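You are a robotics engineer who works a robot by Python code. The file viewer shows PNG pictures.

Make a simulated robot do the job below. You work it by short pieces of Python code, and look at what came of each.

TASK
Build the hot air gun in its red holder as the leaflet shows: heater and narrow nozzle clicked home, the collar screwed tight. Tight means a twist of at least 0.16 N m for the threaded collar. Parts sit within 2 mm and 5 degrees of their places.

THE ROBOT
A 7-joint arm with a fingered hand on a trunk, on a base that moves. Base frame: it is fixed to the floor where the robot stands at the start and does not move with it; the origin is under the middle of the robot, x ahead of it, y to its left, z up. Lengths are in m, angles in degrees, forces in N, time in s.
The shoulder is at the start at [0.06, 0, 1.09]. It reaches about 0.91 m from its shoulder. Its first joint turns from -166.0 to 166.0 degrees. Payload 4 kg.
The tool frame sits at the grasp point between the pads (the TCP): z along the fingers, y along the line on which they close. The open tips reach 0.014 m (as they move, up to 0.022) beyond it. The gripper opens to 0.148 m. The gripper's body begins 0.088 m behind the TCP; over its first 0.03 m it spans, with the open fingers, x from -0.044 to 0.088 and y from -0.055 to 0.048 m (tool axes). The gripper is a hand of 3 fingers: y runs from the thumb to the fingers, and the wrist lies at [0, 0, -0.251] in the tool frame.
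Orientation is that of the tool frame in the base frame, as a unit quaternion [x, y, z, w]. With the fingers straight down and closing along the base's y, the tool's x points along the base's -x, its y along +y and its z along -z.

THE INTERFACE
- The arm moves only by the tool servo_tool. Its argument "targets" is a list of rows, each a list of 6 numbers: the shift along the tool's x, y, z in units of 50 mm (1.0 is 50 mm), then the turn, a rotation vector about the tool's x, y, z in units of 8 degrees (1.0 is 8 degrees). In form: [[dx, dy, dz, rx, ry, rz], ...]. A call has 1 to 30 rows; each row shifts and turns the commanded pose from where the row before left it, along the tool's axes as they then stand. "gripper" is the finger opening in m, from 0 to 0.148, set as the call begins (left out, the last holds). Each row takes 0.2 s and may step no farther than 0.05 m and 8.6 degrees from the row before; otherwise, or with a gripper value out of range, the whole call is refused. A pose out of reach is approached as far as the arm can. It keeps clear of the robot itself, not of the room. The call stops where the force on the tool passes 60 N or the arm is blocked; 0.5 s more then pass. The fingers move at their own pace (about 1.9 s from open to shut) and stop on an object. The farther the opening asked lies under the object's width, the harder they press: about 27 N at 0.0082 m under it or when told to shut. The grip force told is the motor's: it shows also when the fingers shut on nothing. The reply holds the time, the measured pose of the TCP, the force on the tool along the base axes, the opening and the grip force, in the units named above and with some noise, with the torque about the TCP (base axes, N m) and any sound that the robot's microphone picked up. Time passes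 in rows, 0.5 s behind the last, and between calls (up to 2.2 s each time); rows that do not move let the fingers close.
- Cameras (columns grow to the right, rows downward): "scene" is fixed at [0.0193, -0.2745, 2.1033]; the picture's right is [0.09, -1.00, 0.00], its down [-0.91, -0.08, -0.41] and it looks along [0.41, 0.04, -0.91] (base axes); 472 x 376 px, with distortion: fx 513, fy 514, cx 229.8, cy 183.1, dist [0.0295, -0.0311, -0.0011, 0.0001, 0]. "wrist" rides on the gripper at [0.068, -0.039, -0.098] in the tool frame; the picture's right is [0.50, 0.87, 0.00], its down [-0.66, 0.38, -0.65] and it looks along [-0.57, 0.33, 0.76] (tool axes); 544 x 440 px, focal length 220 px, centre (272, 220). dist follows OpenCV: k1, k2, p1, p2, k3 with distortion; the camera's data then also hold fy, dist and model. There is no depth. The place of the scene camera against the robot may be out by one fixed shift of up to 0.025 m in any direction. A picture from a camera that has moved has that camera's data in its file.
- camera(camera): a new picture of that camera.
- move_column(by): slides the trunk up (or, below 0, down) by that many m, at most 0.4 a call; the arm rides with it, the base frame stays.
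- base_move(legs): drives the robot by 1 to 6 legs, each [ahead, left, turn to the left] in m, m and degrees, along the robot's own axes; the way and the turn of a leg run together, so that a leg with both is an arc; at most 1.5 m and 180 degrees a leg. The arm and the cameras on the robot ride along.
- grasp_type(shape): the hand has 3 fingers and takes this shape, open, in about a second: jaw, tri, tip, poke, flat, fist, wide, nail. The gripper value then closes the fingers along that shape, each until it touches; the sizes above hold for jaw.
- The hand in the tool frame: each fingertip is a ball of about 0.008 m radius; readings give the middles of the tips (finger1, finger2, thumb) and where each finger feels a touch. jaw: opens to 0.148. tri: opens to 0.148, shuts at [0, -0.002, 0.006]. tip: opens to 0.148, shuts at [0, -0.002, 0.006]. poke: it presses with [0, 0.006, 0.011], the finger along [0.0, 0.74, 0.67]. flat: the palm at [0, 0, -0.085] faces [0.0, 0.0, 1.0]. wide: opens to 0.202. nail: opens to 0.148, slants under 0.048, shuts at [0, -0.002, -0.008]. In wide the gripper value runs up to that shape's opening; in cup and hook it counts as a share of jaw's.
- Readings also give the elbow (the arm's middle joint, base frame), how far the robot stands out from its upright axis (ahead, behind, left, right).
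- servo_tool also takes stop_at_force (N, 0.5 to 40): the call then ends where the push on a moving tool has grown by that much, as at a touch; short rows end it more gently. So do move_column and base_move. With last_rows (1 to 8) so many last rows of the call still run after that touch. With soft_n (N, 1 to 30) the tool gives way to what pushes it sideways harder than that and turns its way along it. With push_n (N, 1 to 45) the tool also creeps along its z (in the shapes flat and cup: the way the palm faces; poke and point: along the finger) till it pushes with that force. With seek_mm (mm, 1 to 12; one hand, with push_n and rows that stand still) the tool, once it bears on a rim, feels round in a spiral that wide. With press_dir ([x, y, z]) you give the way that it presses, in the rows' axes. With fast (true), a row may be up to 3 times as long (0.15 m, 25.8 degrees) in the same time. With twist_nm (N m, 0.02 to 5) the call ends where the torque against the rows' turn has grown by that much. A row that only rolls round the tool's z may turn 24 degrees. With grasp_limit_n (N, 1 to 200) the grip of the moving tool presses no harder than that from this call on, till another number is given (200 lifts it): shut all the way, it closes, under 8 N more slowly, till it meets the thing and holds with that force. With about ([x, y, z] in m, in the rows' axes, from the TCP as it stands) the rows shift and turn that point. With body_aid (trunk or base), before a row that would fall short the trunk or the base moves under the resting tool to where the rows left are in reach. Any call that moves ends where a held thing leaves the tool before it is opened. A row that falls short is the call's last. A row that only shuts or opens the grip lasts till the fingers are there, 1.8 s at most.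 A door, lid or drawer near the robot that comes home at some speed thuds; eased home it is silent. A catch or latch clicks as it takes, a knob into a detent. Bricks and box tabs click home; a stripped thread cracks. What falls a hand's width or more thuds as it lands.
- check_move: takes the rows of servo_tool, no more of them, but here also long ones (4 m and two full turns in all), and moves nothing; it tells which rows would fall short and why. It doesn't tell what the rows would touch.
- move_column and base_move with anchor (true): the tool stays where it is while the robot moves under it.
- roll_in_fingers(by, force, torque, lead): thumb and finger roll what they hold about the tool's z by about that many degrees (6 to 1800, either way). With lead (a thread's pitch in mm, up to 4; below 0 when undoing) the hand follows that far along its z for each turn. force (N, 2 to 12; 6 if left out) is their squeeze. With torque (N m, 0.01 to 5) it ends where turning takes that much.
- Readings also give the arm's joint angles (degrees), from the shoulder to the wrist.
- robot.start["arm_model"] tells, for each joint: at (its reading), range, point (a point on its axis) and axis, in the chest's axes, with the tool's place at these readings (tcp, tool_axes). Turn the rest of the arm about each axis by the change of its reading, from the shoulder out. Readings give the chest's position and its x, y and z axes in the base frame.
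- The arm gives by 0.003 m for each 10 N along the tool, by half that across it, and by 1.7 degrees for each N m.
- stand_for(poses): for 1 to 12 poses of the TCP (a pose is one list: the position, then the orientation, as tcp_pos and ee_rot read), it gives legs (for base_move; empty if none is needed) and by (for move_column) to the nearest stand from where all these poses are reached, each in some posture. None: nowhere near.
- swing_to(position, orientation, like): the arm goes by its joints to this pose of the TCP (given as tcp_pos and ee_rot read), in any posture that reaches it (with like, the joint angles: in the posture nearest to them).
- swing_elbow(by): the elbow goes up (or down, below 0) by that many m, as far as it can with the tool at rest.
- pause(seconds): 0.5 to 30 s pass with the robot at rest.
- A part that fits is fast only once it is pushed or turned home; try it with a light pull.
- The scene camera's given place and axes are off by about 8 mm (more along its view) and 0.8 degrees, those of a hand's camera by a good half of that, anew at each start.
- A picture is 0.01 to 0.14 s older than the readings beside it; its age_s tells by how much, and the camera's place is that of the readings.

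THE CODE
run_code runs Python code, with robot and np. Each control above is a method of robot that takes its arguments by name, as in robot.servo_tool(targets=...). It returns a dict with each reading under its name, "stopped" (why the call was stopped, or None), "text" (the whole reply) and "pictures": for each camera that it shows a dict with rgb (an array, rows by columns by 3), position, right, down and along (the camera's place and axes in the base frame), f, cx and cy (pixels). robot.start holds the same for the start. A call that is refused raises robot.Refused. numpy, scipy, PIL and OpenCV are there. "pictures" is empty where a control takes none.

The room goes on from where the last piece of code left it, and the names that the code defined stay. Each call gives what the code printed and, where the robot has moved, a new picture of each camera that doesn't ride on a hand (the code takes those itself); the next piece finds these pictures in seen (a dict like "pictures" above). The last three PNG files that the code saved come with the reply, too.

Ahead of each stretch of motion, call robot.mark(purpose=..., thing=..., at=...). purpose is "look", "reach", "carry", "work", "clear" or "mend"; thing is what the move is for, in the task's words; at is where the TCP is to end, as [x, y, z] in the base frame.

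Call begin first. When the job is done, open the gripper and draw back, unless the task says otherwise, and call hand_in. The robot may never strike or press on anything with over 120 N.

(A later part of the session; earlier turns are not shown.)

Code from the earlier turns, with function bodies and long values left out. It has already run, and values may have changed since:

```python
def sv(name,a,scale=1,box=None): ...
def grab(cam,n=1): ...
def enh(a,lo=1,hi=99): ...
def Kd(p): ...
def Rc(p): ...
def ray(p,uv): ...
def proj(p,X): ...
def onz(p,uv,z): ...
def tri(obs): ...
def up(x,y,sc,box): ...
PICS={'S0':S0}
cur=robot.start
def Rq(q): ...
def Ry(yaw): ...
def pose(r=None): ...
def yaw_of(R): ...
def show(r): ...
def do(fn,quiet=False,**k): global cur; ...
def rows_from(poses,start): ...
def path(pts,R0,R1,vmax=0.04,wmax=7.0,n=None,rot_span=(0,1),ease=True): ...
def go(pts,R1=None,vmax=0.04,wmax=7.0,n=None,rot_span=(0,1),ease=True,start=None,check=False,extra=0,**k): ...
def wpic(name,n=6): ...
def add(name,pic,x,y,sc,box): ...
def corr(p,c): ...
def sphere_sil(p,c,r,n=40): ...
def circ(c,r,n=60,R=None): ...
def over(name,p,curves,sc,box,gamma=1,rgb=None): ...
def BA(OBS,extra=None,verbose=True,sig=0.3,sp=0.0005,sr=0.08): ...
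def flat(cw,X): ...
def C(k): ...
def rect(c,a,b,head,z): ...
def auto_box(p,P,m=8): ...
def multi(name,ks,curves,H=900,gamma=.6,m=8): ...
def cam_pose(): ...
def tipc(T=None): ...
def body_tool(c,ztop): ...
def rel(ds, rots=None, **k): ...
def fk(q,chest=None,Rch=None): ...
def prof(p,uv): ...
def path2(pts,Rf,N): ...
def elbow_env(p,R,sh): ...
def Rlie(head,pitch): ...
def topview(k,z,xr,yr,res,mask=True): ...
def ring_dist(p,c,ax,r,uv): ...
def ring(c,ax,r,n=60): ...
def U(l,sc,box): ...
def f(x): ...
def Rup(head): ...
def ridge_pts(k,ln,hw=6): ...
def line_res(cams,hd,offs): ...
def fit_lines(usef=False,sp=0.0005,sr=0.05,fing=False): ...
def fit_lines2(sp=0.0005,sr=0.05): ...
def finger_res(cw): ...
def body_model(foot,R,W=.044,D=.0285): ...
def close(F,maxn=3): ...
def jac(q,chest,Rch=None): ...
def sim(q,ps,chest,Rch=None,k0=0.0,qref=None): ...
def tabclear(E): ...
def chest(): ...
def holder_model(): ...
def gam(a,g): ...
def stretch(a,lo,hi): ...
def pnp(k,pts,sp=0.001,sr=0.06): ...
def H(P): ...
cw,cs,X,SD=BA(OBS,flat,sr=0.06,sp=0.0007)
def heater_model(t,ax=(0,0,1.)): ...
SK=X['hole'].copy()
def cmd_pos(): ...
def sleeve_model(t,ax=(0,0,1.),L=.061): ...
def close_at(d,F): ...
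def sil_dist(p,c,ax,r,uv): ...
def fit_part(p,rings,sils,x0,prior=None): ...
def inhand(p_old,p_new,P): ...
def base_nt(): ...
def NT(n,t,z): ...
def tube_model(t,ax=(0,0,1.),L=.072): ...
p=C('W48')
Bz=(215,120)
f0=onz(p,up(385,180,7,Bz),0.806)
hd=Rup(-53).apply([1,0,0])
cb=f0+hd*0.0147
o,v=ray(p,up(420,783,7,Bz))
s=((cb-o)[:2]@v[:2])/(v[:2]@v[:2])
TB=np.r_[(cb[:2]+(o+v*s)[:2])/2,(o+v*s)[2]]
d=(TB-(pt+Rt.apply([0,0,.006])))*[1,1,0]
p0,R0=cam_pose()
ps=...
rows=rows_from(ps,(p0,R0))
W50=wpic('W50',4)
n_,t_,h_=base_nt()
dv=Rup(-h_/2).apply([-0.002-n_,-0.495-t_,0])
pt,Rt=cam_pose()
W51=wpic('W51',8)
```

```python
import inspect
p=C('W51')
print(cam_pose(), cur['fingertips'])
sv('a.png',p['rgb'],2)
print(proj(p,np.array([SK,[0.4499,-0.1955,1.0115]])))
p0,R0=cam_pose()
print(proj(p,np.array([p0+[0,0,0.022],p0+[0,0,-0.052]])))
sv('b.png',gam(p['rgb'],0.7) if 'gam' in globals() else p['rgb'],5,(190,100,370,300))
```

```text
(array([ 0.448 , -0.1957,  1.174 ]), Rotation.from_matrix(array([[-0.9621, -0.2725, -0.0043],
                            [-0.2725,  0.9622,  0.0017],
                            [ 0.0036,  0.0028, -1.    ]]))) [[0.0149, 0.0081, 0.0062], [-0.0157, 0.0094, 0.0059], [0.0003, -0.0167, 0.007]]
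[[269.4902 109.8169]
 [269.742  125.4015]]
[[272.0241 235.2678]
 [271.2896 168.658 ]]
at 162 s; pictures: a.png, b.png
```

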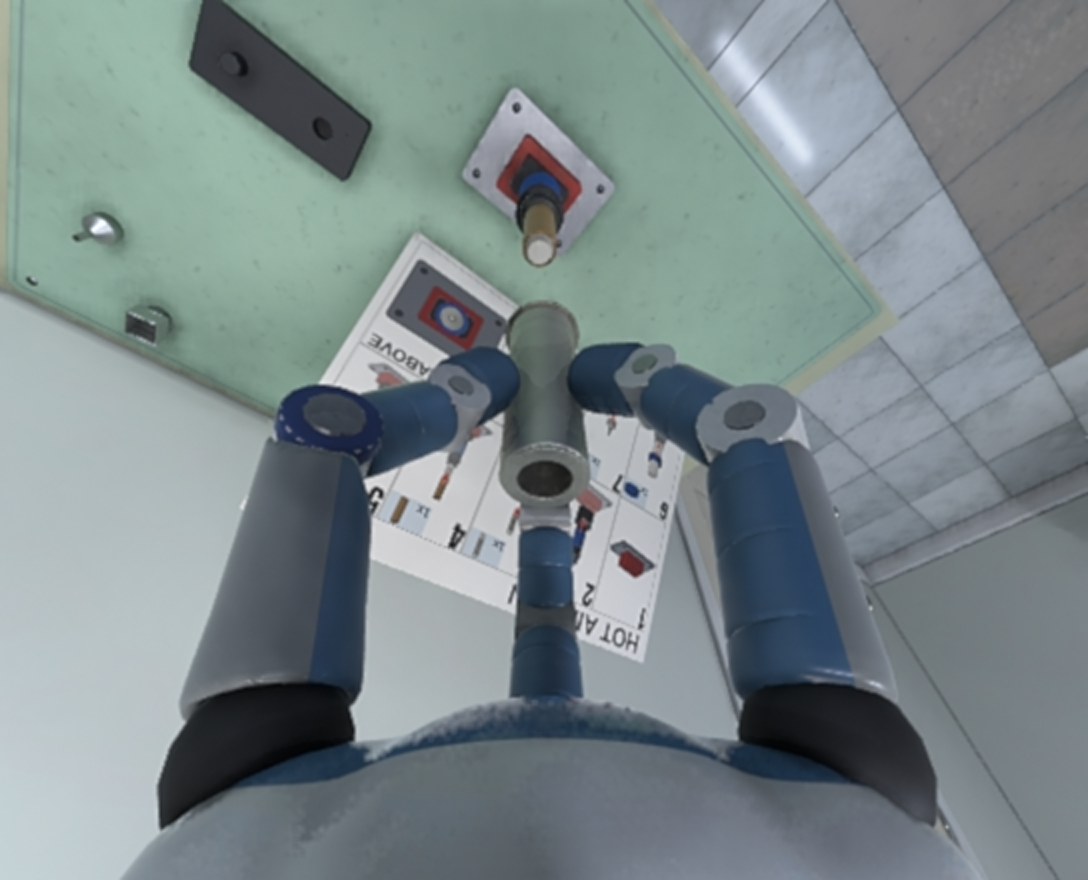

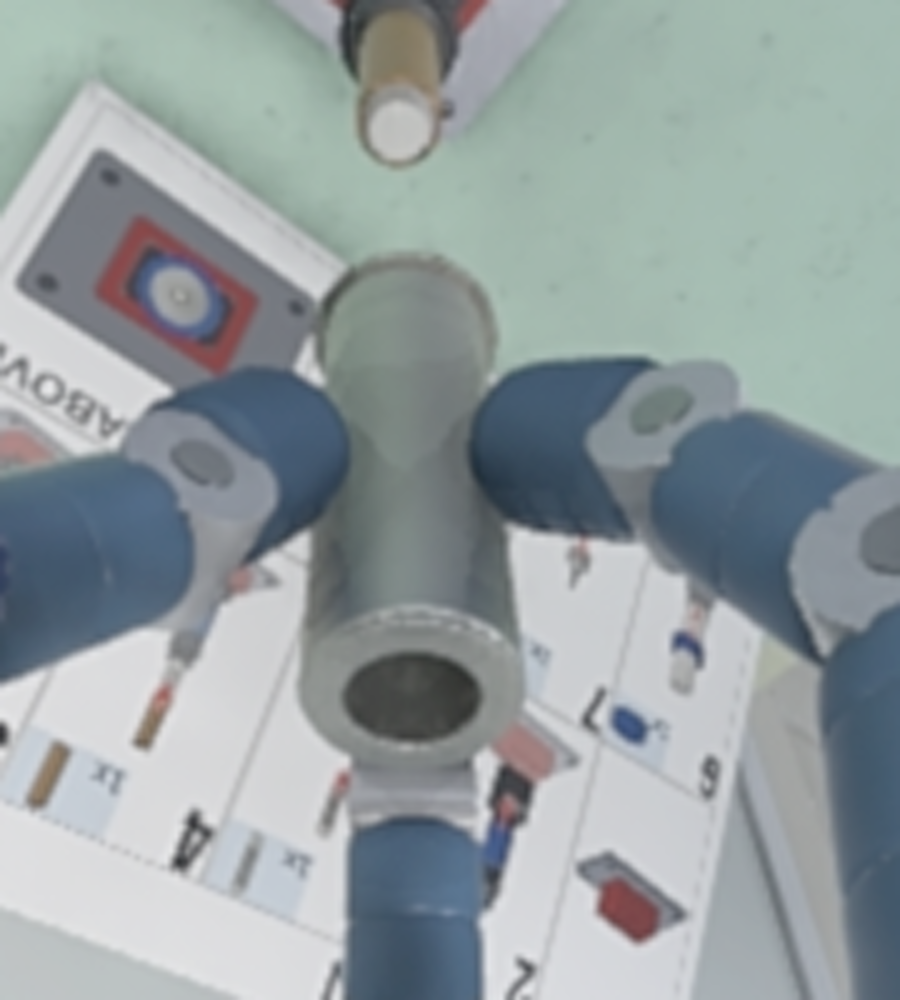

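```python
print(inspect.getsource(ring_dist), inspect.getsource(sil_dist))
p=C('W51'); box=(235,135,310,265)
p0,R0=cam_pose()
sv('a.png',gam(p['rgb'],0.8),9,box)
```

```text
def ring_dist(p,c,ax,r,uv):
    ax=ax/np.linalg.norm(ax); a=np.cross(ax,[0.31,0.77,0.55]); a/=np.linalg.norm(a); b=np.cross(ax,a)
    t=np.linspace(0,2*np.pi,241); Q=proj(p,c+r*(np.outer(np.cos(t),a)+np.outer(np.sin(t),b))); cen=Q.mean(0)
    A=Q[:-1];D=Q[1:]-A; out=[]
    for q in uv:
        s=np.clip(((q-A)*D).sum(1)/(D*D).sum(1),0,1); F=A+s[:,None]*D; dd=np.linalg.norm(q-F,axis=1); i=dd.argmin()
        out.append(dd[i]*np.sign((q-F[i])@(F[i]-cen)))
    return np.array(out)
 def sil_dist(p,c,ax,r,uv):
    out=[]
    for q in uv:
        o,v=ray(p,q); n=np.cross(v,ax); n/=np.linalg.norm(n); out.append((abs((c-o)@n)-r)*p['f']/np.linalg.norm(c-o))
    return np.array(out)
at 162 s; pictures: a.png
```

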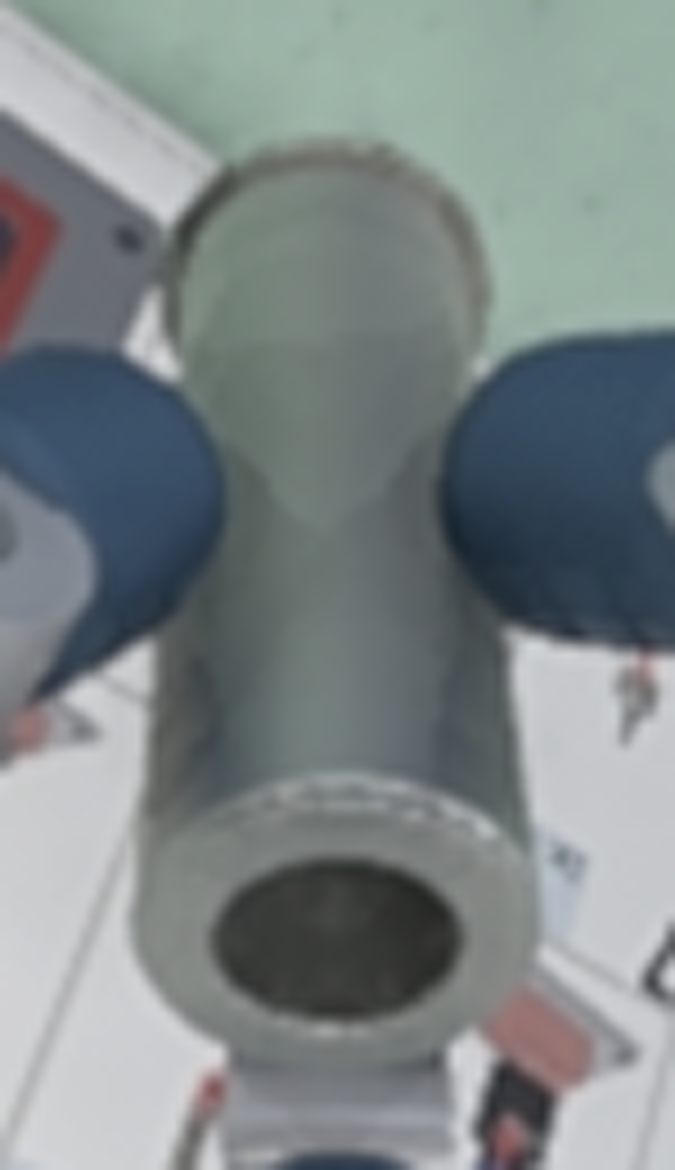

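```python
hole=U([(211,940),(464,937),(338,857),(338,1020),(248,883),(428,881),(250,997),(428,996)],9,box)
outer=U([(130,920),(540,915),(160,1003),(205,1047),(478,1037),(520,985)],9,box)
sil=U([(155,660),(143,790),(510,660),(526,800),(182,385),(477,375)],9,box)
fl=U([(163,290),(492,290),(330,137),(225,167),(432,170),(180,220),(477,220)],9,box)
for L in (.071,.073,.075):
  for rf in (.0145,.015):
    t,ax=fit_part(p,[(hole,.00725,0),(outer,.01225,.0008),(fl,rf,L)],[(sil,.01225,.03)],np.r_[p0+[0,0,.022],0,0],(p0[2]+.022,.002))
    print(L,rf,(t-p0)*1e3,np.degrees(ax[:2]),(t-ax*.074-p0)*1e3)
```

```text
res [ 0.2  0.4  0.5 -0.3  0.3  0.5 -0.4  0.  -0.2 -0.5  0.2  1.4  1.2 -0.2 -0.8 -0.9  0.6  0.5  0.2 -0.2 -0.1 -0.5 -0.4 -0.6 -0.5 -1.  -0.7  0. ] sd [0.2246 0.2338 0.2973] [0.1644 0.1698]
0.071 0.0145 [ 2.0608  2.0359 22.3104] [2.7261 3.0091] [ -1.4601  -1.8506 -51.5036]
res [ 0.2  0.5  0.4 -0.4  0.2  0.5 -0.4  0.  -0.2 -0.4  0.2  1.3  1.1 -0.2 -1.4 -1.4  0.8  0.6  0.3 -0.4 -0.3 -0.4 -0.3 -0.5 -0.4 -0.8 -0.6  0. ] sd [0.2261 0.2353 0.2993] [0.1643 0.1701]
0.071 0.015 [ 2.2136  2.1941 22.0755] [2.3964 2.6693] [ -0.8814  -1.2535 -51.7793]
res [ 0.2  0.5  0.3 -0.4  0.2  0.5 -0.4 -0.  -0.2 -0.4  0.2  1.3  1.1 -0.3 -0.6 -0.6  0.4  0.4  0.2 -0.2 -0.1 -0.4 -0.3 -0.5 -0.5 -0.8 -0.6  0. ] sd [0.2263 0.2352 0.2994] [0.1606 0.1654]
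0.073 0.0145 [ 2.1489  2.1249 22.172 ] [2.2512 2.5083] [ -0.7586  -1.1147 -51.6999]
res [ 0.2  0.5  0.2 -0.5  0.2  0.4 -0.4 -0.  -0.1 -0.4  0.2  1.2  1.  -0.2 -1.1 -1.2  0.6  0.5  0.2 -0.3 -0.2 -0.3 -0.3 -0.4 -0.4 -0.6 -0.4 -0. ] sd [0.2281 0.2371 0.3015] [0.161  0.1656]
0.073 0.015 [ 2.2982  2.2823 21.9387] [1.9272 2.1804] [ -0.1908  -0.5338 -51.9658]
res [ 0.2  0.5  0.2 -0.5  0.1  0.4 -0.4 -0.1 -0.2 -0.4  0.1  1.2  1.  -0.3 -0.3 -0.4  0.2  0.3  0.1 -0.1 -0.  -0.3 -0.3 -0.4 -0.4 -0.6 -0.4  0. ] sd [0.2279 0.2372 0.3016] [0.1567 0.1618]
0.075 0.0145 [ 2.2122  2.1922 22.0617] [1.7888 2.0245] [ -0.0981  -0.4225 -51.856 ]
res [ 0.2  0.5  0.1 -0.5  0.1  0.4 -0.4 -0.1 -0.1 -0.3  0.2  1.1  0.9 -0.3 -0.9 -1.   0.4  0.4  0.2 -0.3 -0.2 -0.2 -0.2 -0.3 -0.3 -0.5 -0.2 -0. ] sd [0.2295 0.2388 0.3035] [0.1567 0.1619]
0.075 0.015 [ 2.3643  2.3516 21.8286] [1.4793 1.7106] [  0.4537   0.1423 -52.1137]
at 162 s; pictures: none, as the robot has not moved
```

```python
print(onz(p,up(399,126,5,(190,100)),1.0115))
tgt=np.array([0.4499,-0.1953,1.0725])
robot.mark(purpose='carry',thing='steel tube over the sleeve',at=[0.4499,-0.1953,1.0])
go([tgt],Ry(15.8),start=cam_pose(),vmax=0.025,extra=1,stop_at_force=None) if False else go([tgt],Ry(15.8),start=cam_pose(),vmax=0.025,extra=1)
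wpic('W52',8); p=C('W52'); print(cam_pose())
sv('a.png',gam(p['rgb'],0.8),5,(190,60,370,280))
```

```text
[ 0.4497 -0.1963  1.0115]
stopped: None
clock: 163.6 | tcp_pos: [0.4472, -0.1947, 1.0731] | ee_rot: [-0.138, 0.99, 0.001, -0.002] | wrist_force: [0.9, -0.1, -0.2] | moment: [-0.01, -0.03, 0.0] | opening: 0.0199 | finger_force: 5.6 | fingertips: [[0.0149, 0.0081, 0.0062], [-0.0157, 0.0094, 0.0059], [0.0003, -0.0167, 0.007]] | touch: [[0.0108, 0.0056, 0.0057], [-0.0106, 0.0067, 0.0051], [-0.0002, -0.011, 0.0057]] | joint angles: [-7.6, 15.7, 30.1, 97.6, -8.1, 69.0, -59.2] | joints allow a turn about the tool's z of: [240.0, -160.0] | robot x, y, heading: [0.058, -0.4751, 7.0]
rotvec vs down [ 0.115   0.23   15.8711]
rows 7 err mm [-2.7  0.6  0.6]
(array([ 0.4476, -0.1959,  1.0717]), Rotation.from_matrix(array([[-0.9612, -0.2757, -0.0052],
                            [-0.2757,  0.9612,  0.0023],
                            [ 0.0044,  0.0036, -1.    ]])))
at 164 s; pictures: scene, a.png
```

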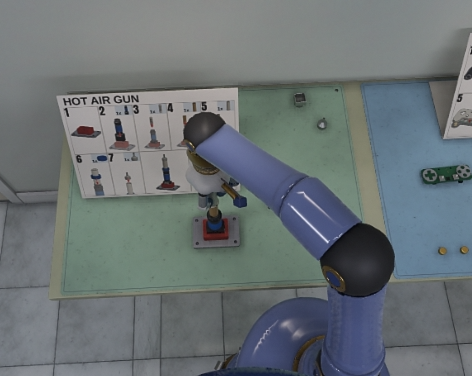

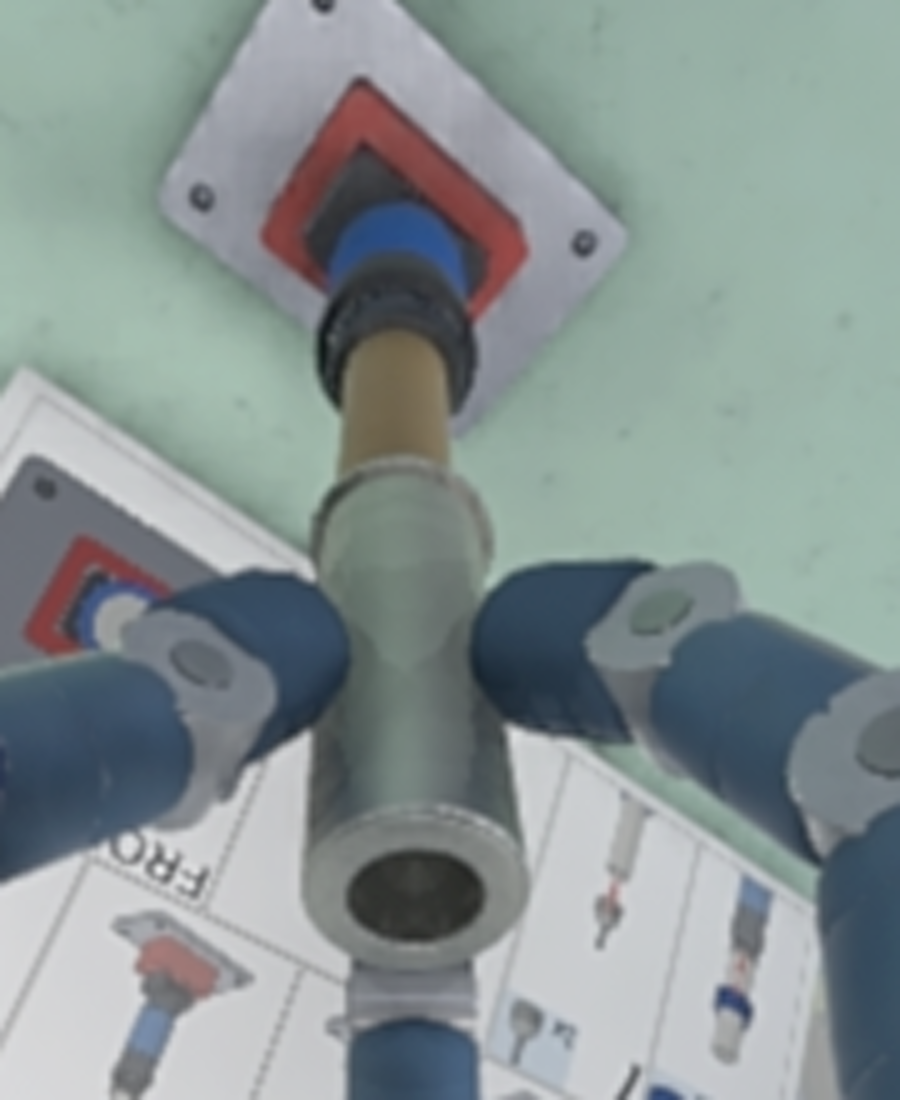

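```python
def blob(p,uv,r=3,dark=True):
    g=p['rgb'].astype(float).mean(2); x,y=uv
    for it in range(3):
        x0,y0=int(round(x)),int(round(y)); ys,xs=np.mgrid[y0-r-1:y0+r+2,x0-r-1:x0+r+2]
        a=g[ys,xs]; d=np.hypot(xs-x,ys-y); bg=np.median(a[(d>r)&(d<r+1.5)]); w=np.clip((bg-a) if dark else (a-bg),0,None)*(d<=r+.3)
        x,y=(w*xs).sum()/w.sum(),(w*ys).sum()/w.sum()
    return np.array([x,y])
pts={n:blob(p,proj(p,X[n][None])[0]) for n in ('sFR','sFL','sBR')}
print(pts,{n:proj(p,X[n][None])[0] for n in pts})
q=pnp('W52',pts)
box=(235,105,310,265)
sv('a.png',gam(p['rgb'],0.8),8,box)
over('b.png',q,[ring(np.array([0.4497,-0.1963,1.008]),np.array([0,0,1.]),.0105),ring(np.array(SK),np.array([0,0,1.]),.0105),ring(np.array(SK)-[0,0,.0138],np.array([0,0,1.]),.0175)],8,box,.8);
```

```text
{'sFR': array([254.1715,  58.9949]), 'sFL': array([306.2801, 108.4438]), 'sBR': array([229.8787,  99.3585])} {'sFR': array([255.0183,  59.0114]), 'sFL': array([307.0276, 108.6129]), 'sBR': array([230.5177,  99.1376])}
pnp shift mm [-0.6669  0.6049  0.1033] res [ 0.07  0.04  0.06  0.16 -0.05 -0.2 ]
at 164 s; pictures: a.png, b.png
```

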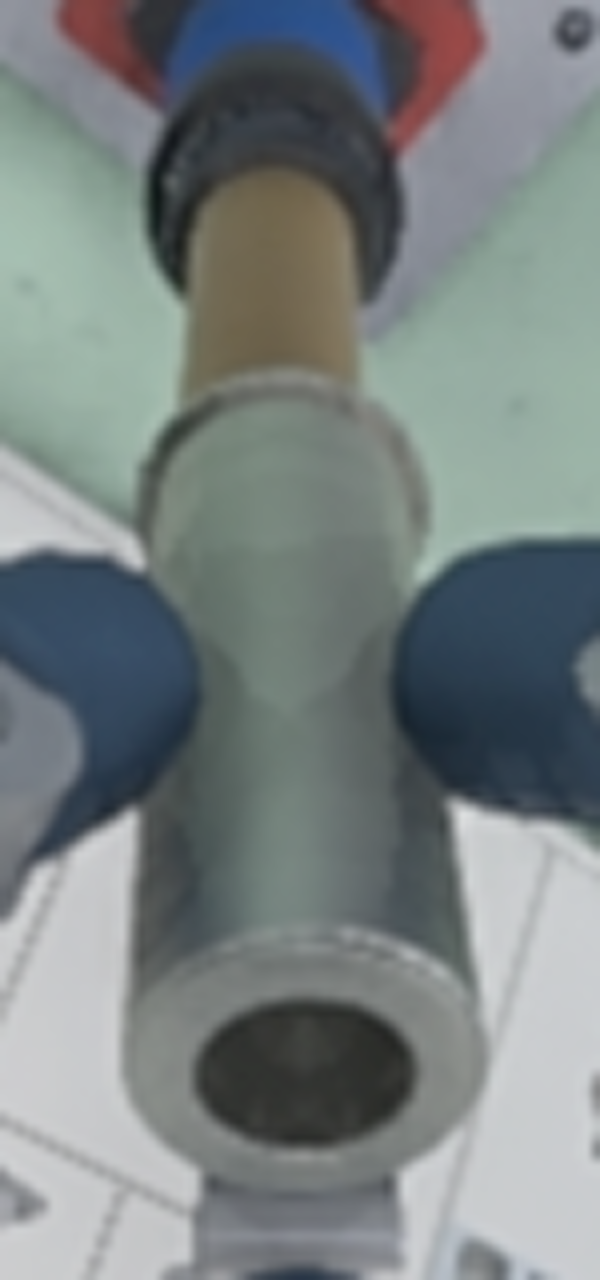

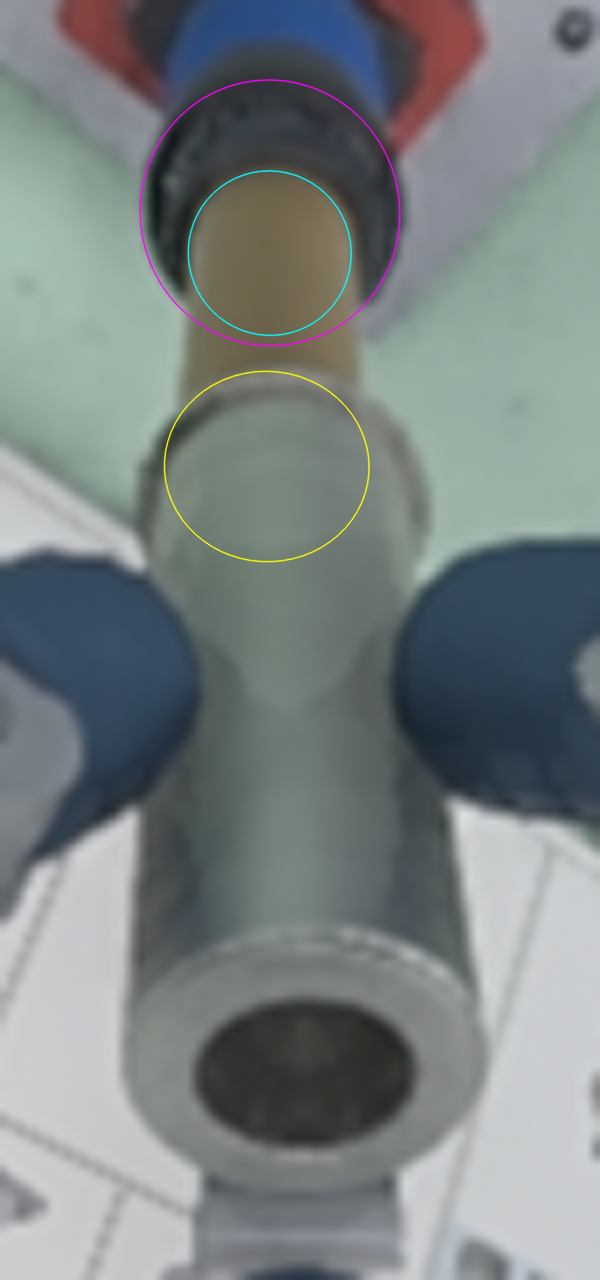

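```python
p0,R0=cam_pose()
hole=U([(194,1074),(417,1070),(305,997),(305,1148),(227,1021),(385,1020),(228,1126),(385,1123)],8,box)
outer=U([(122,1060),(487,1052),(150,1132),(190,1172),(428,1162),(466,1118)],8,box)
sil=U([(139,820),(130,950),(454,820),(472,950),(155,580),(417,580)],8,box)
fl=U([(138,505),(431,505),(283,368),(190,396),(378,398),(153,445),(417,445)],8,box)
for L in (.073,.075):
  for rf in (.0145,.015):
    t,ax=fit_part(q,[(hole,.00725,0),(outer,.01225,.0008),(fl,rf,L)],[(sil,.01225,.03)],np.r_[p0+[0,0,.022],0,0],(p0[2]+.022,.002))
    print(L,rf,t,np.degrees(ax[:2]),(t-ax*L))
# heater top from the earlier picture, refined
p1=C('W51'); pts1={n:blob(p1,proj(p1,X[n][None])[0],r=2) for n in ('sFR','sFL','sBR')}
q1=pnp('W51',pts1); hb=blob(p1,up(399,126,5,(190,100)),r=7,dark=False); print(hb,up(399,126,5,(190,100)),onz(q1,up(399,126,5,(190,100)),1.0115))
box1=(250,85,290,140)
over('a.png',q1,[ring(np.array([0.4497,-0.1963,1.008]),np.array([0,0,1.]),.0102),ring(np.array([0.4497,-0.1963,1.0115]),np.array([0,0,1.]),.0066),ring(np.array(SK),np.array([0,0,1.]),.0105),ring(np.array(SK)-[0,0,.0138],np.array([0,0,1.]),.0175)],16,box1,.8);
```

```text
res [ 0.2  0.2  0.5 -0.2  0.4  0.2 -0.4 -0.2 -0.3 -0.4 -0.1  1.2  1.1 -0.1 -0.6 -0.4  0.4  0.5  0.2 -0.4 -0.2 -0.4 -0.4 -0.4 -0.4 -0.5 -0.8  0.1] sd [0.2242 0.2371 0.2994] [0.1578 0.1658]
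0.073 0.0145 [ 0.4486 -0.1931  1.0941] [1.1401 2.5492] [ 0.4472 -0.1963  1.0212]
res [ 0.2  0.2  0.4 -0.2  0.3  0.2 -0.4 -0.2 -0.3 -0.3 -0.   1.1  1.1 -0.1 -1.2 -1.   0.6  0.6  0.3 -0.5 -0.4 -0.3 -0.3 -0.3 -0.3 -0.4 -0.6  0. ] sd [0.2257 0.2386 0.3012] [0.1579 0.1656]
0.073 0.015 [ 0.4488 -0.1929  1.0939] [0.819  2.2277] [ 0.4477 -0.1958  1.0209]
res [ 0.2  0.2  0.4 -0.2  0.3  0.2 -0.4 -0.2 -0.3 -0.3 -0.1  1.1  1.  -0.1 -0.4 -0.2  0.2  0.4  0.2 -0.3 -0.1 -0.3 -0.3 -0.3 -0.4 -0.3 -0.6  0. ] sd [0.2255 0.2384 0.3011] [0.1542 0.1616]
0.075 0.0145 [ 0.4487 -0.193   1.094 ] [0.7051 2.068 ] [ 0.4478 -0.1957  1.0191]
res [ 0.2  0.3  0.3 -0.3  0.3  0.1 -0.4 -0.2 -0.2 -0.3 -0.1  1.   1.  -0.1 -0.9 -0.7  0.4  0.5  0.2 -0.5 -0.3 -0.3 -0.2 -0.2 -0.3 -0.2 -0.4  0. ] sd [0.2272 0.24   0.3031] [0.1543 0.1618]
0.075 0.015 [ 0.4488 -0.1929  1.0938] [0.3985 1.7606] [ 0.4483 -0.1952  1.0188]
pnp shift mm [-0.6239  0.2689 -0.3028] res [-0.08  0.14  0.04 -0.17  0.12 -0.02]
[269.6542 125.4059] (269.4, 124.8) [ 0.4489 -0.196   1.0115]
at 164 s; pictures: a.png
```

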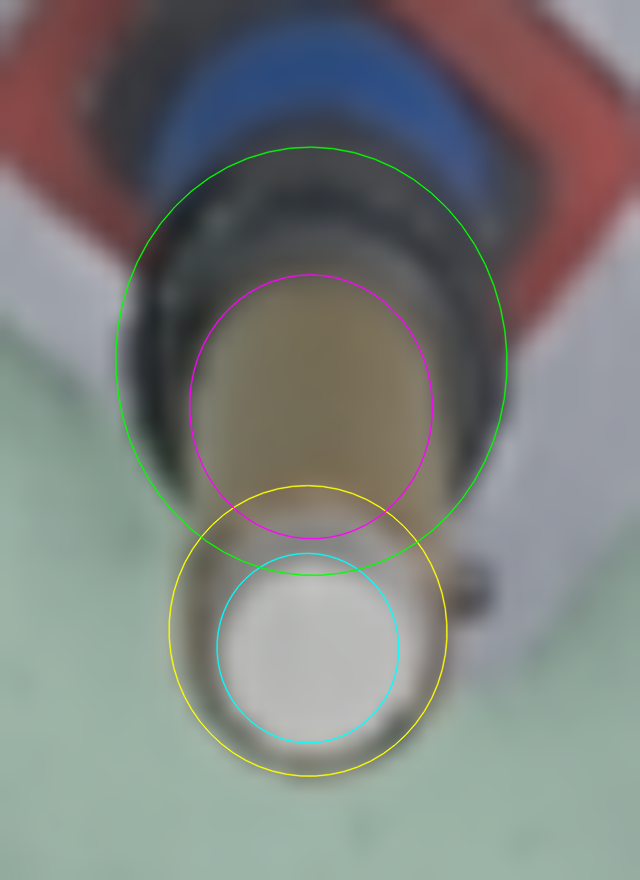

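```python
d=np.array([0.0009,-0.0016,-0.009]); w=np.array([1.7,-0.6,0])
rel([d*.4,d*.8,d,d],[w*.4,w*.8,w,w],stop_at_force=3)
wpic('W53',8); p=C('W53')
pts={n:blob(p,proj(p,X[n][None])[0]) for n in ('sFR','sFL','sBR')}
q=pnp('W53',pts)
sv('a.png',gam(p['rgb'],0.8),8,box)
```

```text
stopped: None
clock: 164.5 | tcp_pos: [0.4516, -0.1956, 1.0647] | ee_rot: [-0.139, 0.99, 0.014, 0.005] | wrist_force: [0.1, 0.3, -1.1] | moment: [-0.02, 0.02, -0.01] | opening: 0.02 | finger_force: 5.3 | fingertips: [[0.0149, 0.0081, 0.0062], [-0.0157, 0.0094, 0.0059], [0.0003, -0.0167, 0.007]] | touch: [[0.0092, 0.0052, 0.0059], [-0.0113, 0.0069, 0.0049], [0.0002, -0.0114, 0.006]] | joint angles: [-6.6, 15.3, 30.0, 99.7, -7.3, 65.6, -60.4] | joints allow a turn about the tool's z of: [240.0, -160.0] | robot x, y, heading: [0.058, -0.4751, 7.0]
rotvec vs down [ 1.6098 -0.5749 15.9834]
cam tcp [ 0.4493 -0.1958  1.063 ] [ 1.5889 -0.6833 15.9221] moved mm [ 1.6717  0.1397 -8.7165]
pnp shift mm [ 0.8562 -0.4575 -0.0101] res [-0.04  0.   -0.05  0.01  0.    0.01]
at 165 s; pictures: scene, a.png
```

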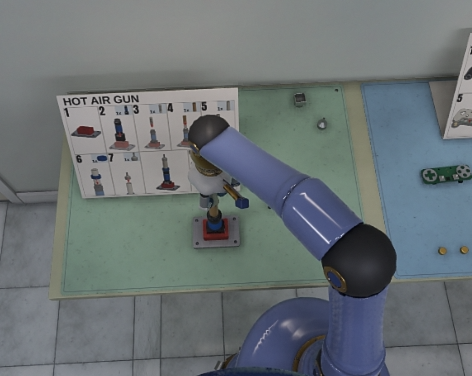

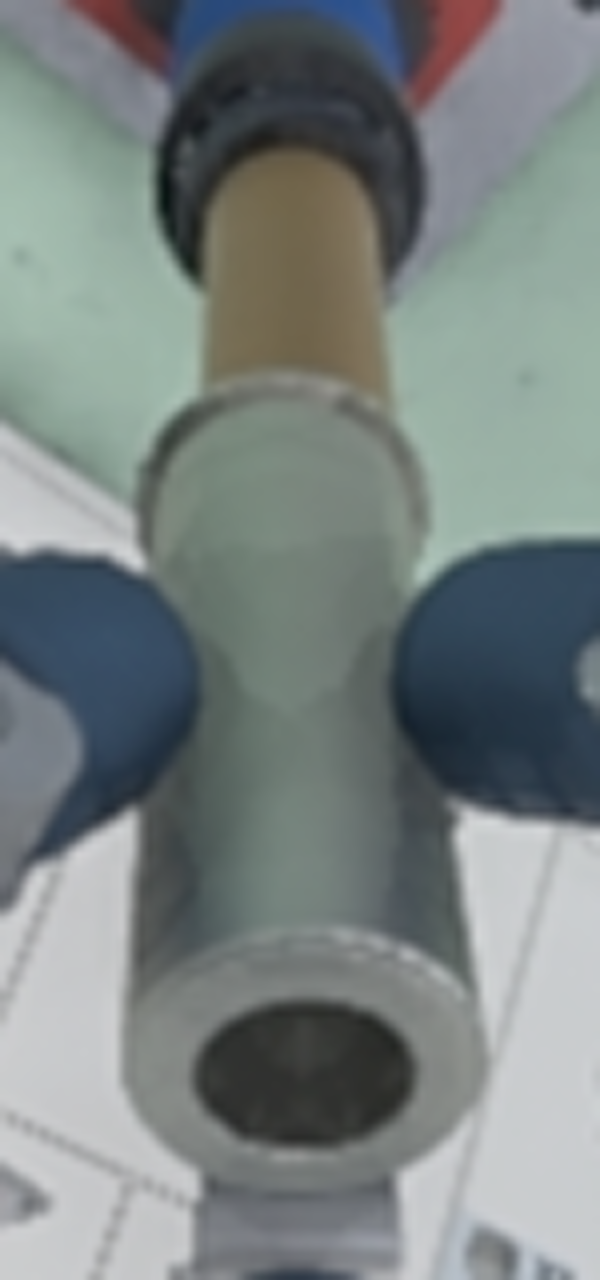

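```python
p0,R0=cam_pose()
for L,rf in ((.073,.0145),(.074,.01475),(.075,.015)):
    t,ax=fit_part(q,[(hole,.00725,0),(outer,.01225,.0008),(fl,rf,L)],[(sil,.01225,.03)],np.r_[p0+[0,0,.022],0,0],(p0[2]+.022,.002))
    print(L,rf,t,np.degrees(ax[:2]),(t-ax*L))
print(cmd_pos())
Z=np.array([0,0,1.])
over('b.png',q,[ring(np.array([0.4494,-0.1956,1.008]),Z,.0102),ring(np.array([0.4494,-0.1956,.995]),Z,.0102),ring(np.array([.4491,-.1962,.9473]),Z,.0102),ring(np.array([.4491,-.1962,.9473])-[0,0,.0138],Z,.0175)],8,box,.8);
```

```text
res [ 0.2  0.2  0.5 -0.2  0.4  0.2 -0.4 -0.2 -0.3 -0.4 -0.1  1.2  1.1 -0.1 -0.6 -0.4  0.4  0.5  0.2 -0.4 -0.2 -0.4 -0.4 -0.4 -0.4 -0.5 -0.8  0. ] sd [0.2285 0.2441 0.2906] [0.1578 0.1652]
0.073 0.0145 [ 0.4516 -0.1946  1.0854] [0.3545 1.0437] [ 0.4511 -0.196   1.0124]
res [ 0.2  0.2  0.4 -0.2  0.3  0.2 -0.4 -0.2 -0.3 -0.3 -0.1  1.1  1.  -0.1 -0.8 -0.6  0.4  0.5  0.2 -0.4 -0.2 -0.3 -0.3 -0.3 -0.3 -0.3 -0.6  0. ] sd [0.2301 0.2461 0.2926] [0.156  0.1634]
0.074 0.01475 [ 0.4517 -0.1945  1.0852] [-0.0203  0.6467] [ 0.4517 -0.1954  1.0112]
res [ 0.2  0.3  0.3 -0.3  0.3  0.1 -0.4 -0.2 -0.2 -0.3 -0.1  1.   1.  -0.1 -0.9 -0.7  0.4  0.5  0.2 -0.5 -0.3 -0.3 -0.2 -0.2 -0.3 -0.2 -0.4 -0. ] sd [0.2315 0.2473 0.2942] [0.1544 0.1616]
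0.075 0.015 [ 0.4518 -0.1944  1.085 ] [-0.3883  0.2562] [ 0.4523 -0.1947  1.01  ]
[ 0.4511 -0.1967  1.0642]
at 165 s; pictures: scene, b.png
```

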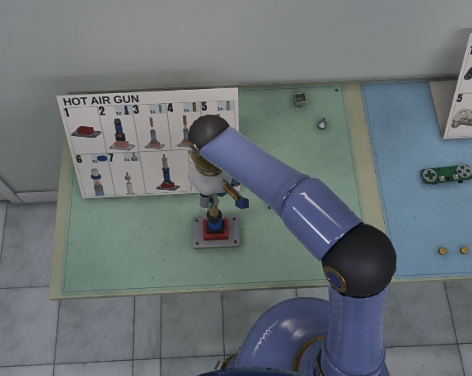

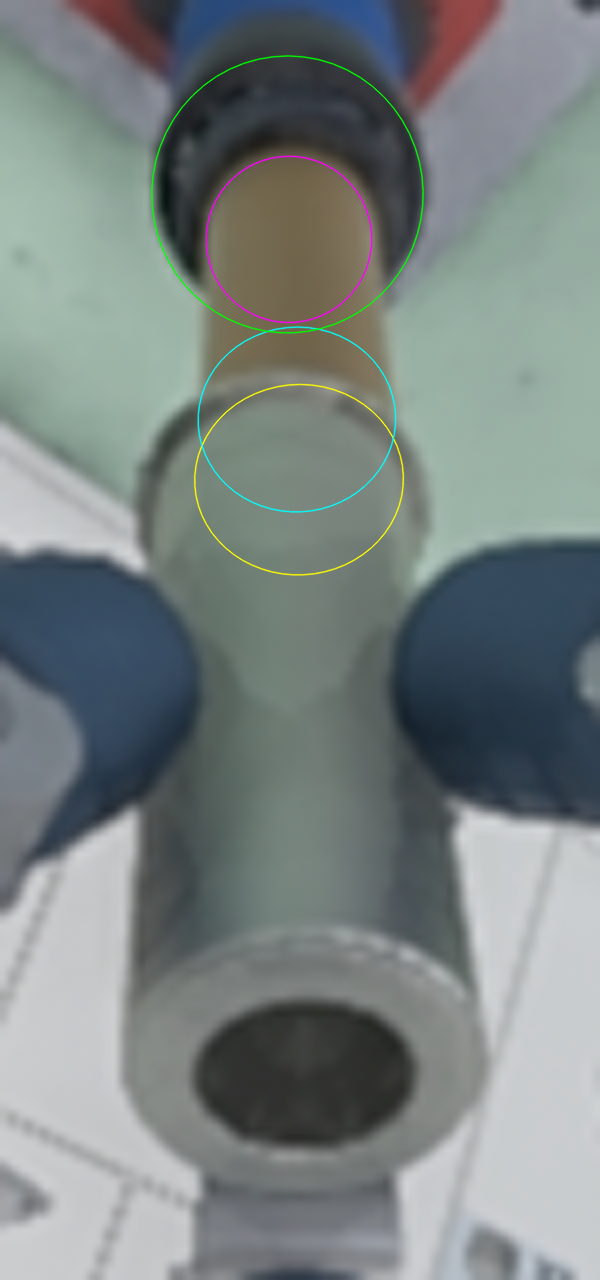

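```python
s=np.array([-0.0017,-0.0002,0])
ds=[s*.7+[0,0,-.0005],s+[0,0,-.0015]]+[s+[0,0,-z] for z in (.003,.005,.0075,.010,.013,.017)]
rel(ds,stop_at_force=2.5)
wpic('W54',8); p=C('W54')
sv('a.png',gam(p['rgb'],0.8),8,box)
```

```text
stopped: stopped in row 4: the force on the tool changed by as much as was asked; the commanded pose now lies on the row's line, as far along as the tool got
clock: 165.9 | tcp_pos: [0.4502, -0.1977, 1.0604] | ee_rot: [-0.139, 0.99, 0.014, 0.005] | wrist_force: [-0.5, 0.1, -0.4] | moment: [0.01, 0.03, -0.03] | opening: 0.0203 | finger_force: 6.2 | fingertips: [[0.0144, 0.0073, 0.0061], [-0.0157, 0.0094, 0.0059], [-0.0005, -0.0169, 0.0051]] | touch: [[0.0098, 0.0052, 0.0051], [-0.0112, 0.0066, 0.0046], [0.0006, -0.0106, 0.0061]] | joint angles: [-6.5, 15.0, 30.0, 100.5, -7.2, 65.1, -60.4] | joints allow a turn about the tool's z of: [240.0, -160.0] | robot x, y, heading: [0.058, -0.4751, 7.0] | stopped in row 4: the force on the tool changed by as much as was asked; the commanded pose now lies on the row's line, as far along as the tool got
rotvec vs down [ 1.6098 -0.5749 15.9834]
cam tcp [ 0.4483 -0.1968  1.0614] [ 1.5721 -0.7482 15.8934] moved mm [-1.0575 -1.0416 -1.6434]
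at 166 s; pictures: scene, a.png
```

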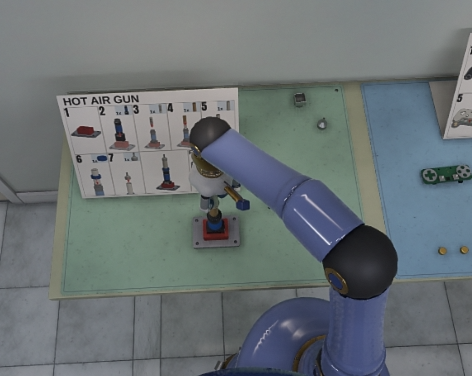

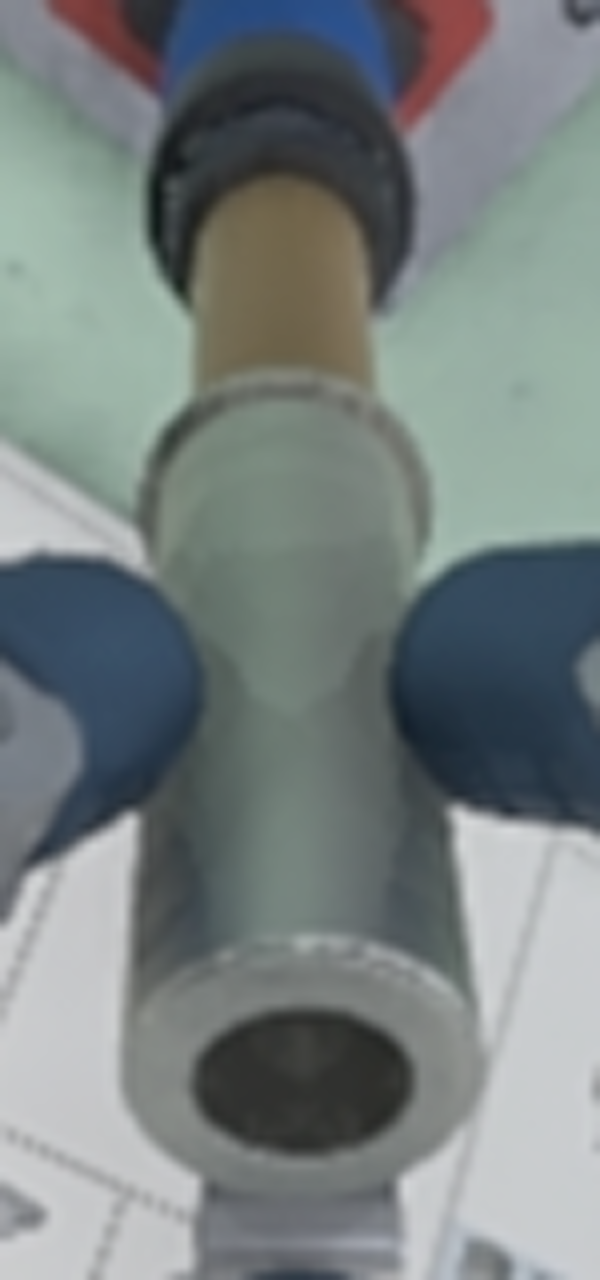

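```python
pts={n:blob(p,proj(p,X[n][None])[0]) for n in ('sFR','sFL','sBR')}
q=pnp('W54',pts); p0,R0=cam_pose()
hole=U([(192,1082),(415,1078),(303,1006),(303,1156),(225,1030),(383,1028),(226,1134),(383,1131)],8,box)
outer=U([(121,1068),(485,1060),(149,1140),(189,1180),(426,1170),(464,1126)],8,box)
sil=U([(139,820),(130,950),(453,820),(470,950),(156,580),(418,580)],8,box)
fl=U([(139,505),(433,505),(285,368),(192,396),(380,398),(155,445),(419,445)],8,box)
for L,rf in ((.073,.0145),(.074,.01475),(.075,.015),(.077,.015)):
    t,ax=fit_part(q,[(hole,.00725,0),(outer,.01225,.0008),(fl,rf,L)],[(sil,.01225,.03)],np.r_[p0+[0,0,.022],0,0],(p0[2]+.022,.002))
    print(L,rf,t,np.degrees(ax[:2]),(t-ax*L))
print(cmd_pos())
over('b.png',q,[ring(np.array([0.4494,-0.1956,1.008]),Z,.0102),ring(np.array([0.4494,-0.1956,.995]),Z,.0102),ring(np.array([.4491,-.1962,.9473]),Z,.0102),ring(np.array([.4491,-.1962,.9473])-[0,0,.0138],Z,.0175)],8,box,.8);
S=grab('scene',8); PICS['S_t']=S; sv('c.png',S['rgb'],10,(185,170,245,255))
```

```text
pnp shift mm [-0.491  -0.0115  0.0101] res [-0.04  0.05  0.1  -0.11 -0.02  0.03]
res [ 0.2  0.2  0.5 -0.1  0.4  0.3 -0.3 -0.2 -0.4 -0.4 -0.   1.3  1.1 -0.1 -0.6 -0.4  0.5  0.5  0.3 -0.4 -0.2 -0.5 -0.5 -0.4 -0.4 -0.5 -0.8  0.1] sd [0.2301 0.2448 0.2889] [0.1595 0.1662]
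0.073 0.0145 [ 0.4494 -0.195   1.0841] [0.7808 1.2011] [ 0.4484 -0.1966  1.0112]
res [ 0.2  0.2  0.4 -0.1  0.3  0.3 -0.3 -0.2 -0.4 -0.4 -0.1  1.2  1.1 -0.1 -0.8 -0.6  0.5  0.5  0.3 -0.5 -0.2 -0.4 -0.4 -0.3 -0.4 -0.4 -0.6  0.1] sd [0.2313 0.2462 0.2907] [0.1574 0.1636]
0.074 0.01475 [ 0.4495 -0.1949  1.084 ] [0.4028 0.8059] [ 0.449 -0.196  1.01 ]
res [ 0.2  0.2  0.3 -0.2  0.2  0.2 -0.3 -0.2 -0.3 -0.3 -0.1  1.1  1.  -0.1 -0.9 -0.8  0.5  0.5  0.2 -0.5 -0.3 -0.3 -0.3 -0.2 -0.3 -0.2 -0.5  0.1] sd [0.2331 0.2482 0.2928] [0.1558 0.1625]
0.075 0.015 [ 0.4497 -0.1948  1.0838] [0.0352 0.4159] [ 0.4496 -0.1953  1.0088]
res [ 0.2  0.2  0.2 -0.3  0.2  0.2 -0.4 -0.2 -0.3 -0.3 -0.1  1.   0.9 -0.2 -0.7 -0.5  0.3  0.4  0.2 -0.5 -0.2 -0.2 -0.3 -0.1 -0.2 -0.  -0.3  0. ] sd [0.2343 0.2496 0.2944] [0.1524 0.1586]
0.077 0.015 [ 0.4497 -0.1947  1.0837] [-0.3795 -0.0362] [ 0.4502 -0.1947  1.0067]
[ 0.4492 -0.1965  1.0625]
at 166 s; pictures: scene, b.png, c.png
```

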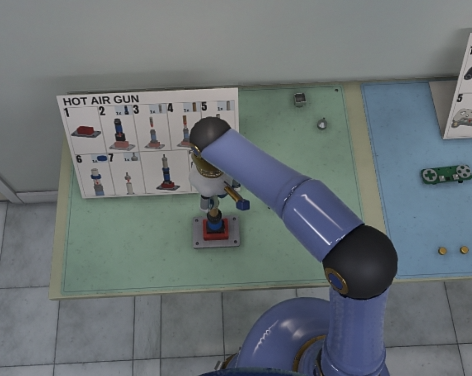

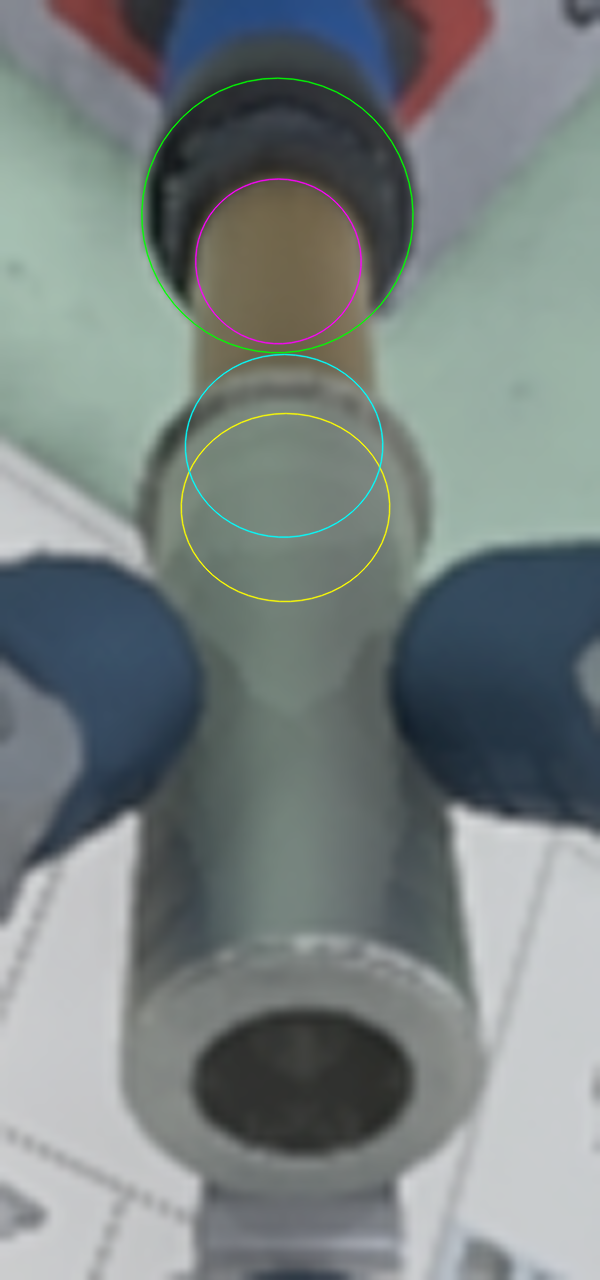

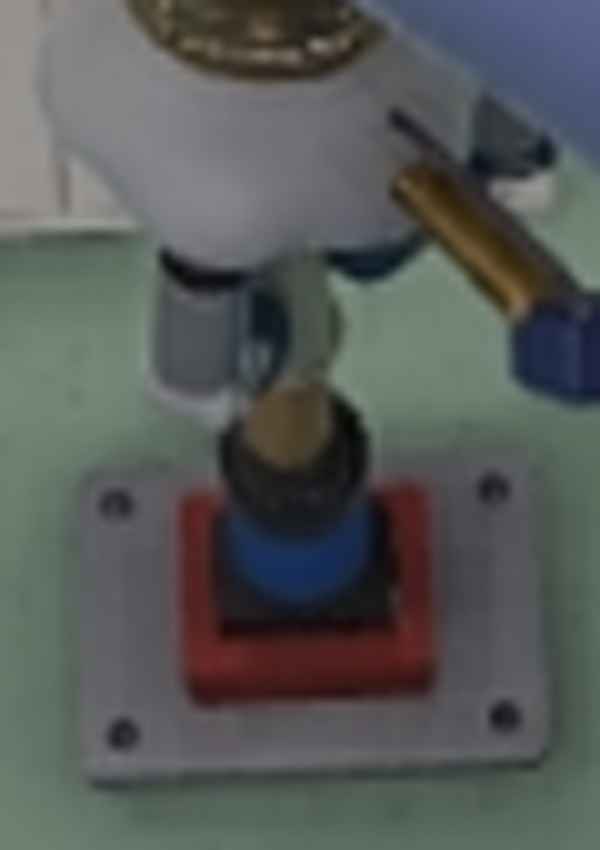

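```python
s=np.array([-0.0005,-0.0003,0])
ds=[s,s+[0,0,-.0005]]+[s+[0,0,-z] for z in (.0015,.003,.005,.0075,.010,.013)]
rel(ds,stop_at_force=2.5)
wpic('W55',8); p=C('W55')
sv('a.png',gam(p['rgb'],0.8),8,box)
```

```text
stopped: None
clock: 167.9 | tcp_pos: [0.449, -0.1963, 1.0482] | ee_rot: [-0.139, 0.99, 0.014, 0.005] | wrist_force: [0.3, -0.1, 0.0] | moment: [-0.02, -0.01, 0.0] | opening: 0.0188 | finger_force: 5.6 | fingertips: [[0.0145, 0.0079, 0.0054], [-0.0157, 0.0094, 0.0059], [0.0002, -0.0166, 0.006]] | touch: [[0.01, 0.0052, 0.0061], [-0.0112, 0.0058, 0.0057], [0.0005, -0.0129, 0.0061]] | joint angles: [-6.9, 15.8, 29.9, 101.9, -7.7, 63.0, -59.8] | joints allow a turn about the tool's z of: [240.0, -160.0] | robot x, y, heading: [0.058, -0.4751, 7.0]
rotvec vs down [ 1.6098 -0.5749 15.9834]
cam tcp [ 0.4483 -0.1966  1.0491] [ 1.6367 -0.6635 15.834 ] moved mm [  0.0022   0.2322 -12.2367]
at 168 s; pictures: scene, a.png
```

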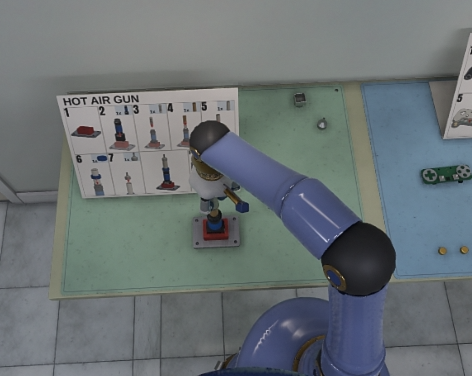

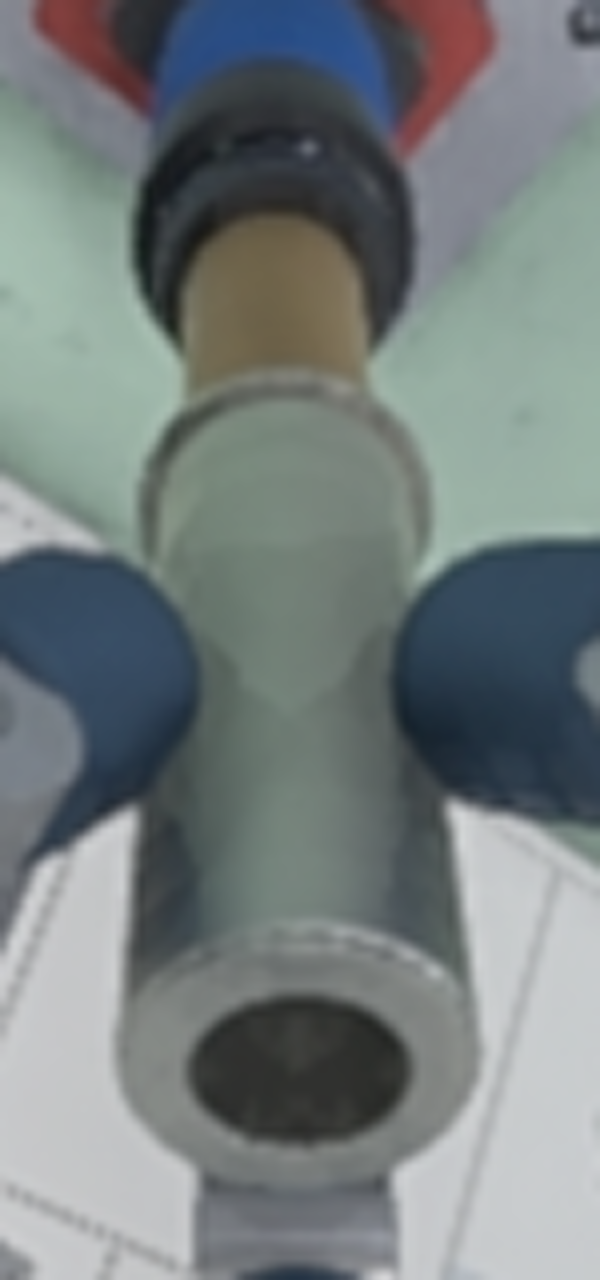

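```python
s=np.array([0.0002,-0.0005,0])
zs=list(np.arange(.005,.0451,.005))+[.0475,.0495,.051,.0525,.054]
ds=[s*min(1,z/.03)+[0,0,-z] for z in zs]
rel(ds,stop_at_force=3)
wpic('W56',8); p=C('W56')
sv('a.png',gam(p['rgb'],0.7),8,box)
```

```text
stopped: stopped in row 14: the force on the tool changed by as much as was asked; the commanded pose now lies on the row's line, as far along as the tool got
clock: 171.2 | tcp_pos: [0.449, -0.1975, 0.9996] | ee_rot: [-0.139, 0.99, 0.014, 0.005] | wrist_force: [0.0, 0.5, 1.4] | moment: [0.01, -0.01, -0.05] | opening: 0.0192 | finger_force: 6.5 | fingertips: [[0.0145, 0.0079, 0.0054], [-0.0149, 0.0089, 0.006], [0.0002, -0.0166, 0.006]] | touch: [[0.0107, 0.0053, 0.0053], [-0.011, 0.0082, 0.0052], [-0.0002, -0.0109, 0.0057]] | joint angles: [-7.8, 19.3, 28.9, 106.5, -10.0, 55.3, -58.1] | joints allow a turn about the tool's z of: [250.0, -160.0] | robot x, y, heading: [0.058, -0.4751, 7.0] | stopped in row 14: the force on the tool changed by as much as was asked; the commanded pose now lies on the row's line, as far along as the tool got
rotvec vs down [ 1.6098 -0.5749 15.9834]
cam tcp [ 0.4481 -0.1961  1.0007] [ 1.6627 -0.6521 15.957 ] moved mm [ -0.1503   0.4599 -48.488 ]
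at 171 s; pictures: scene, a.png
```

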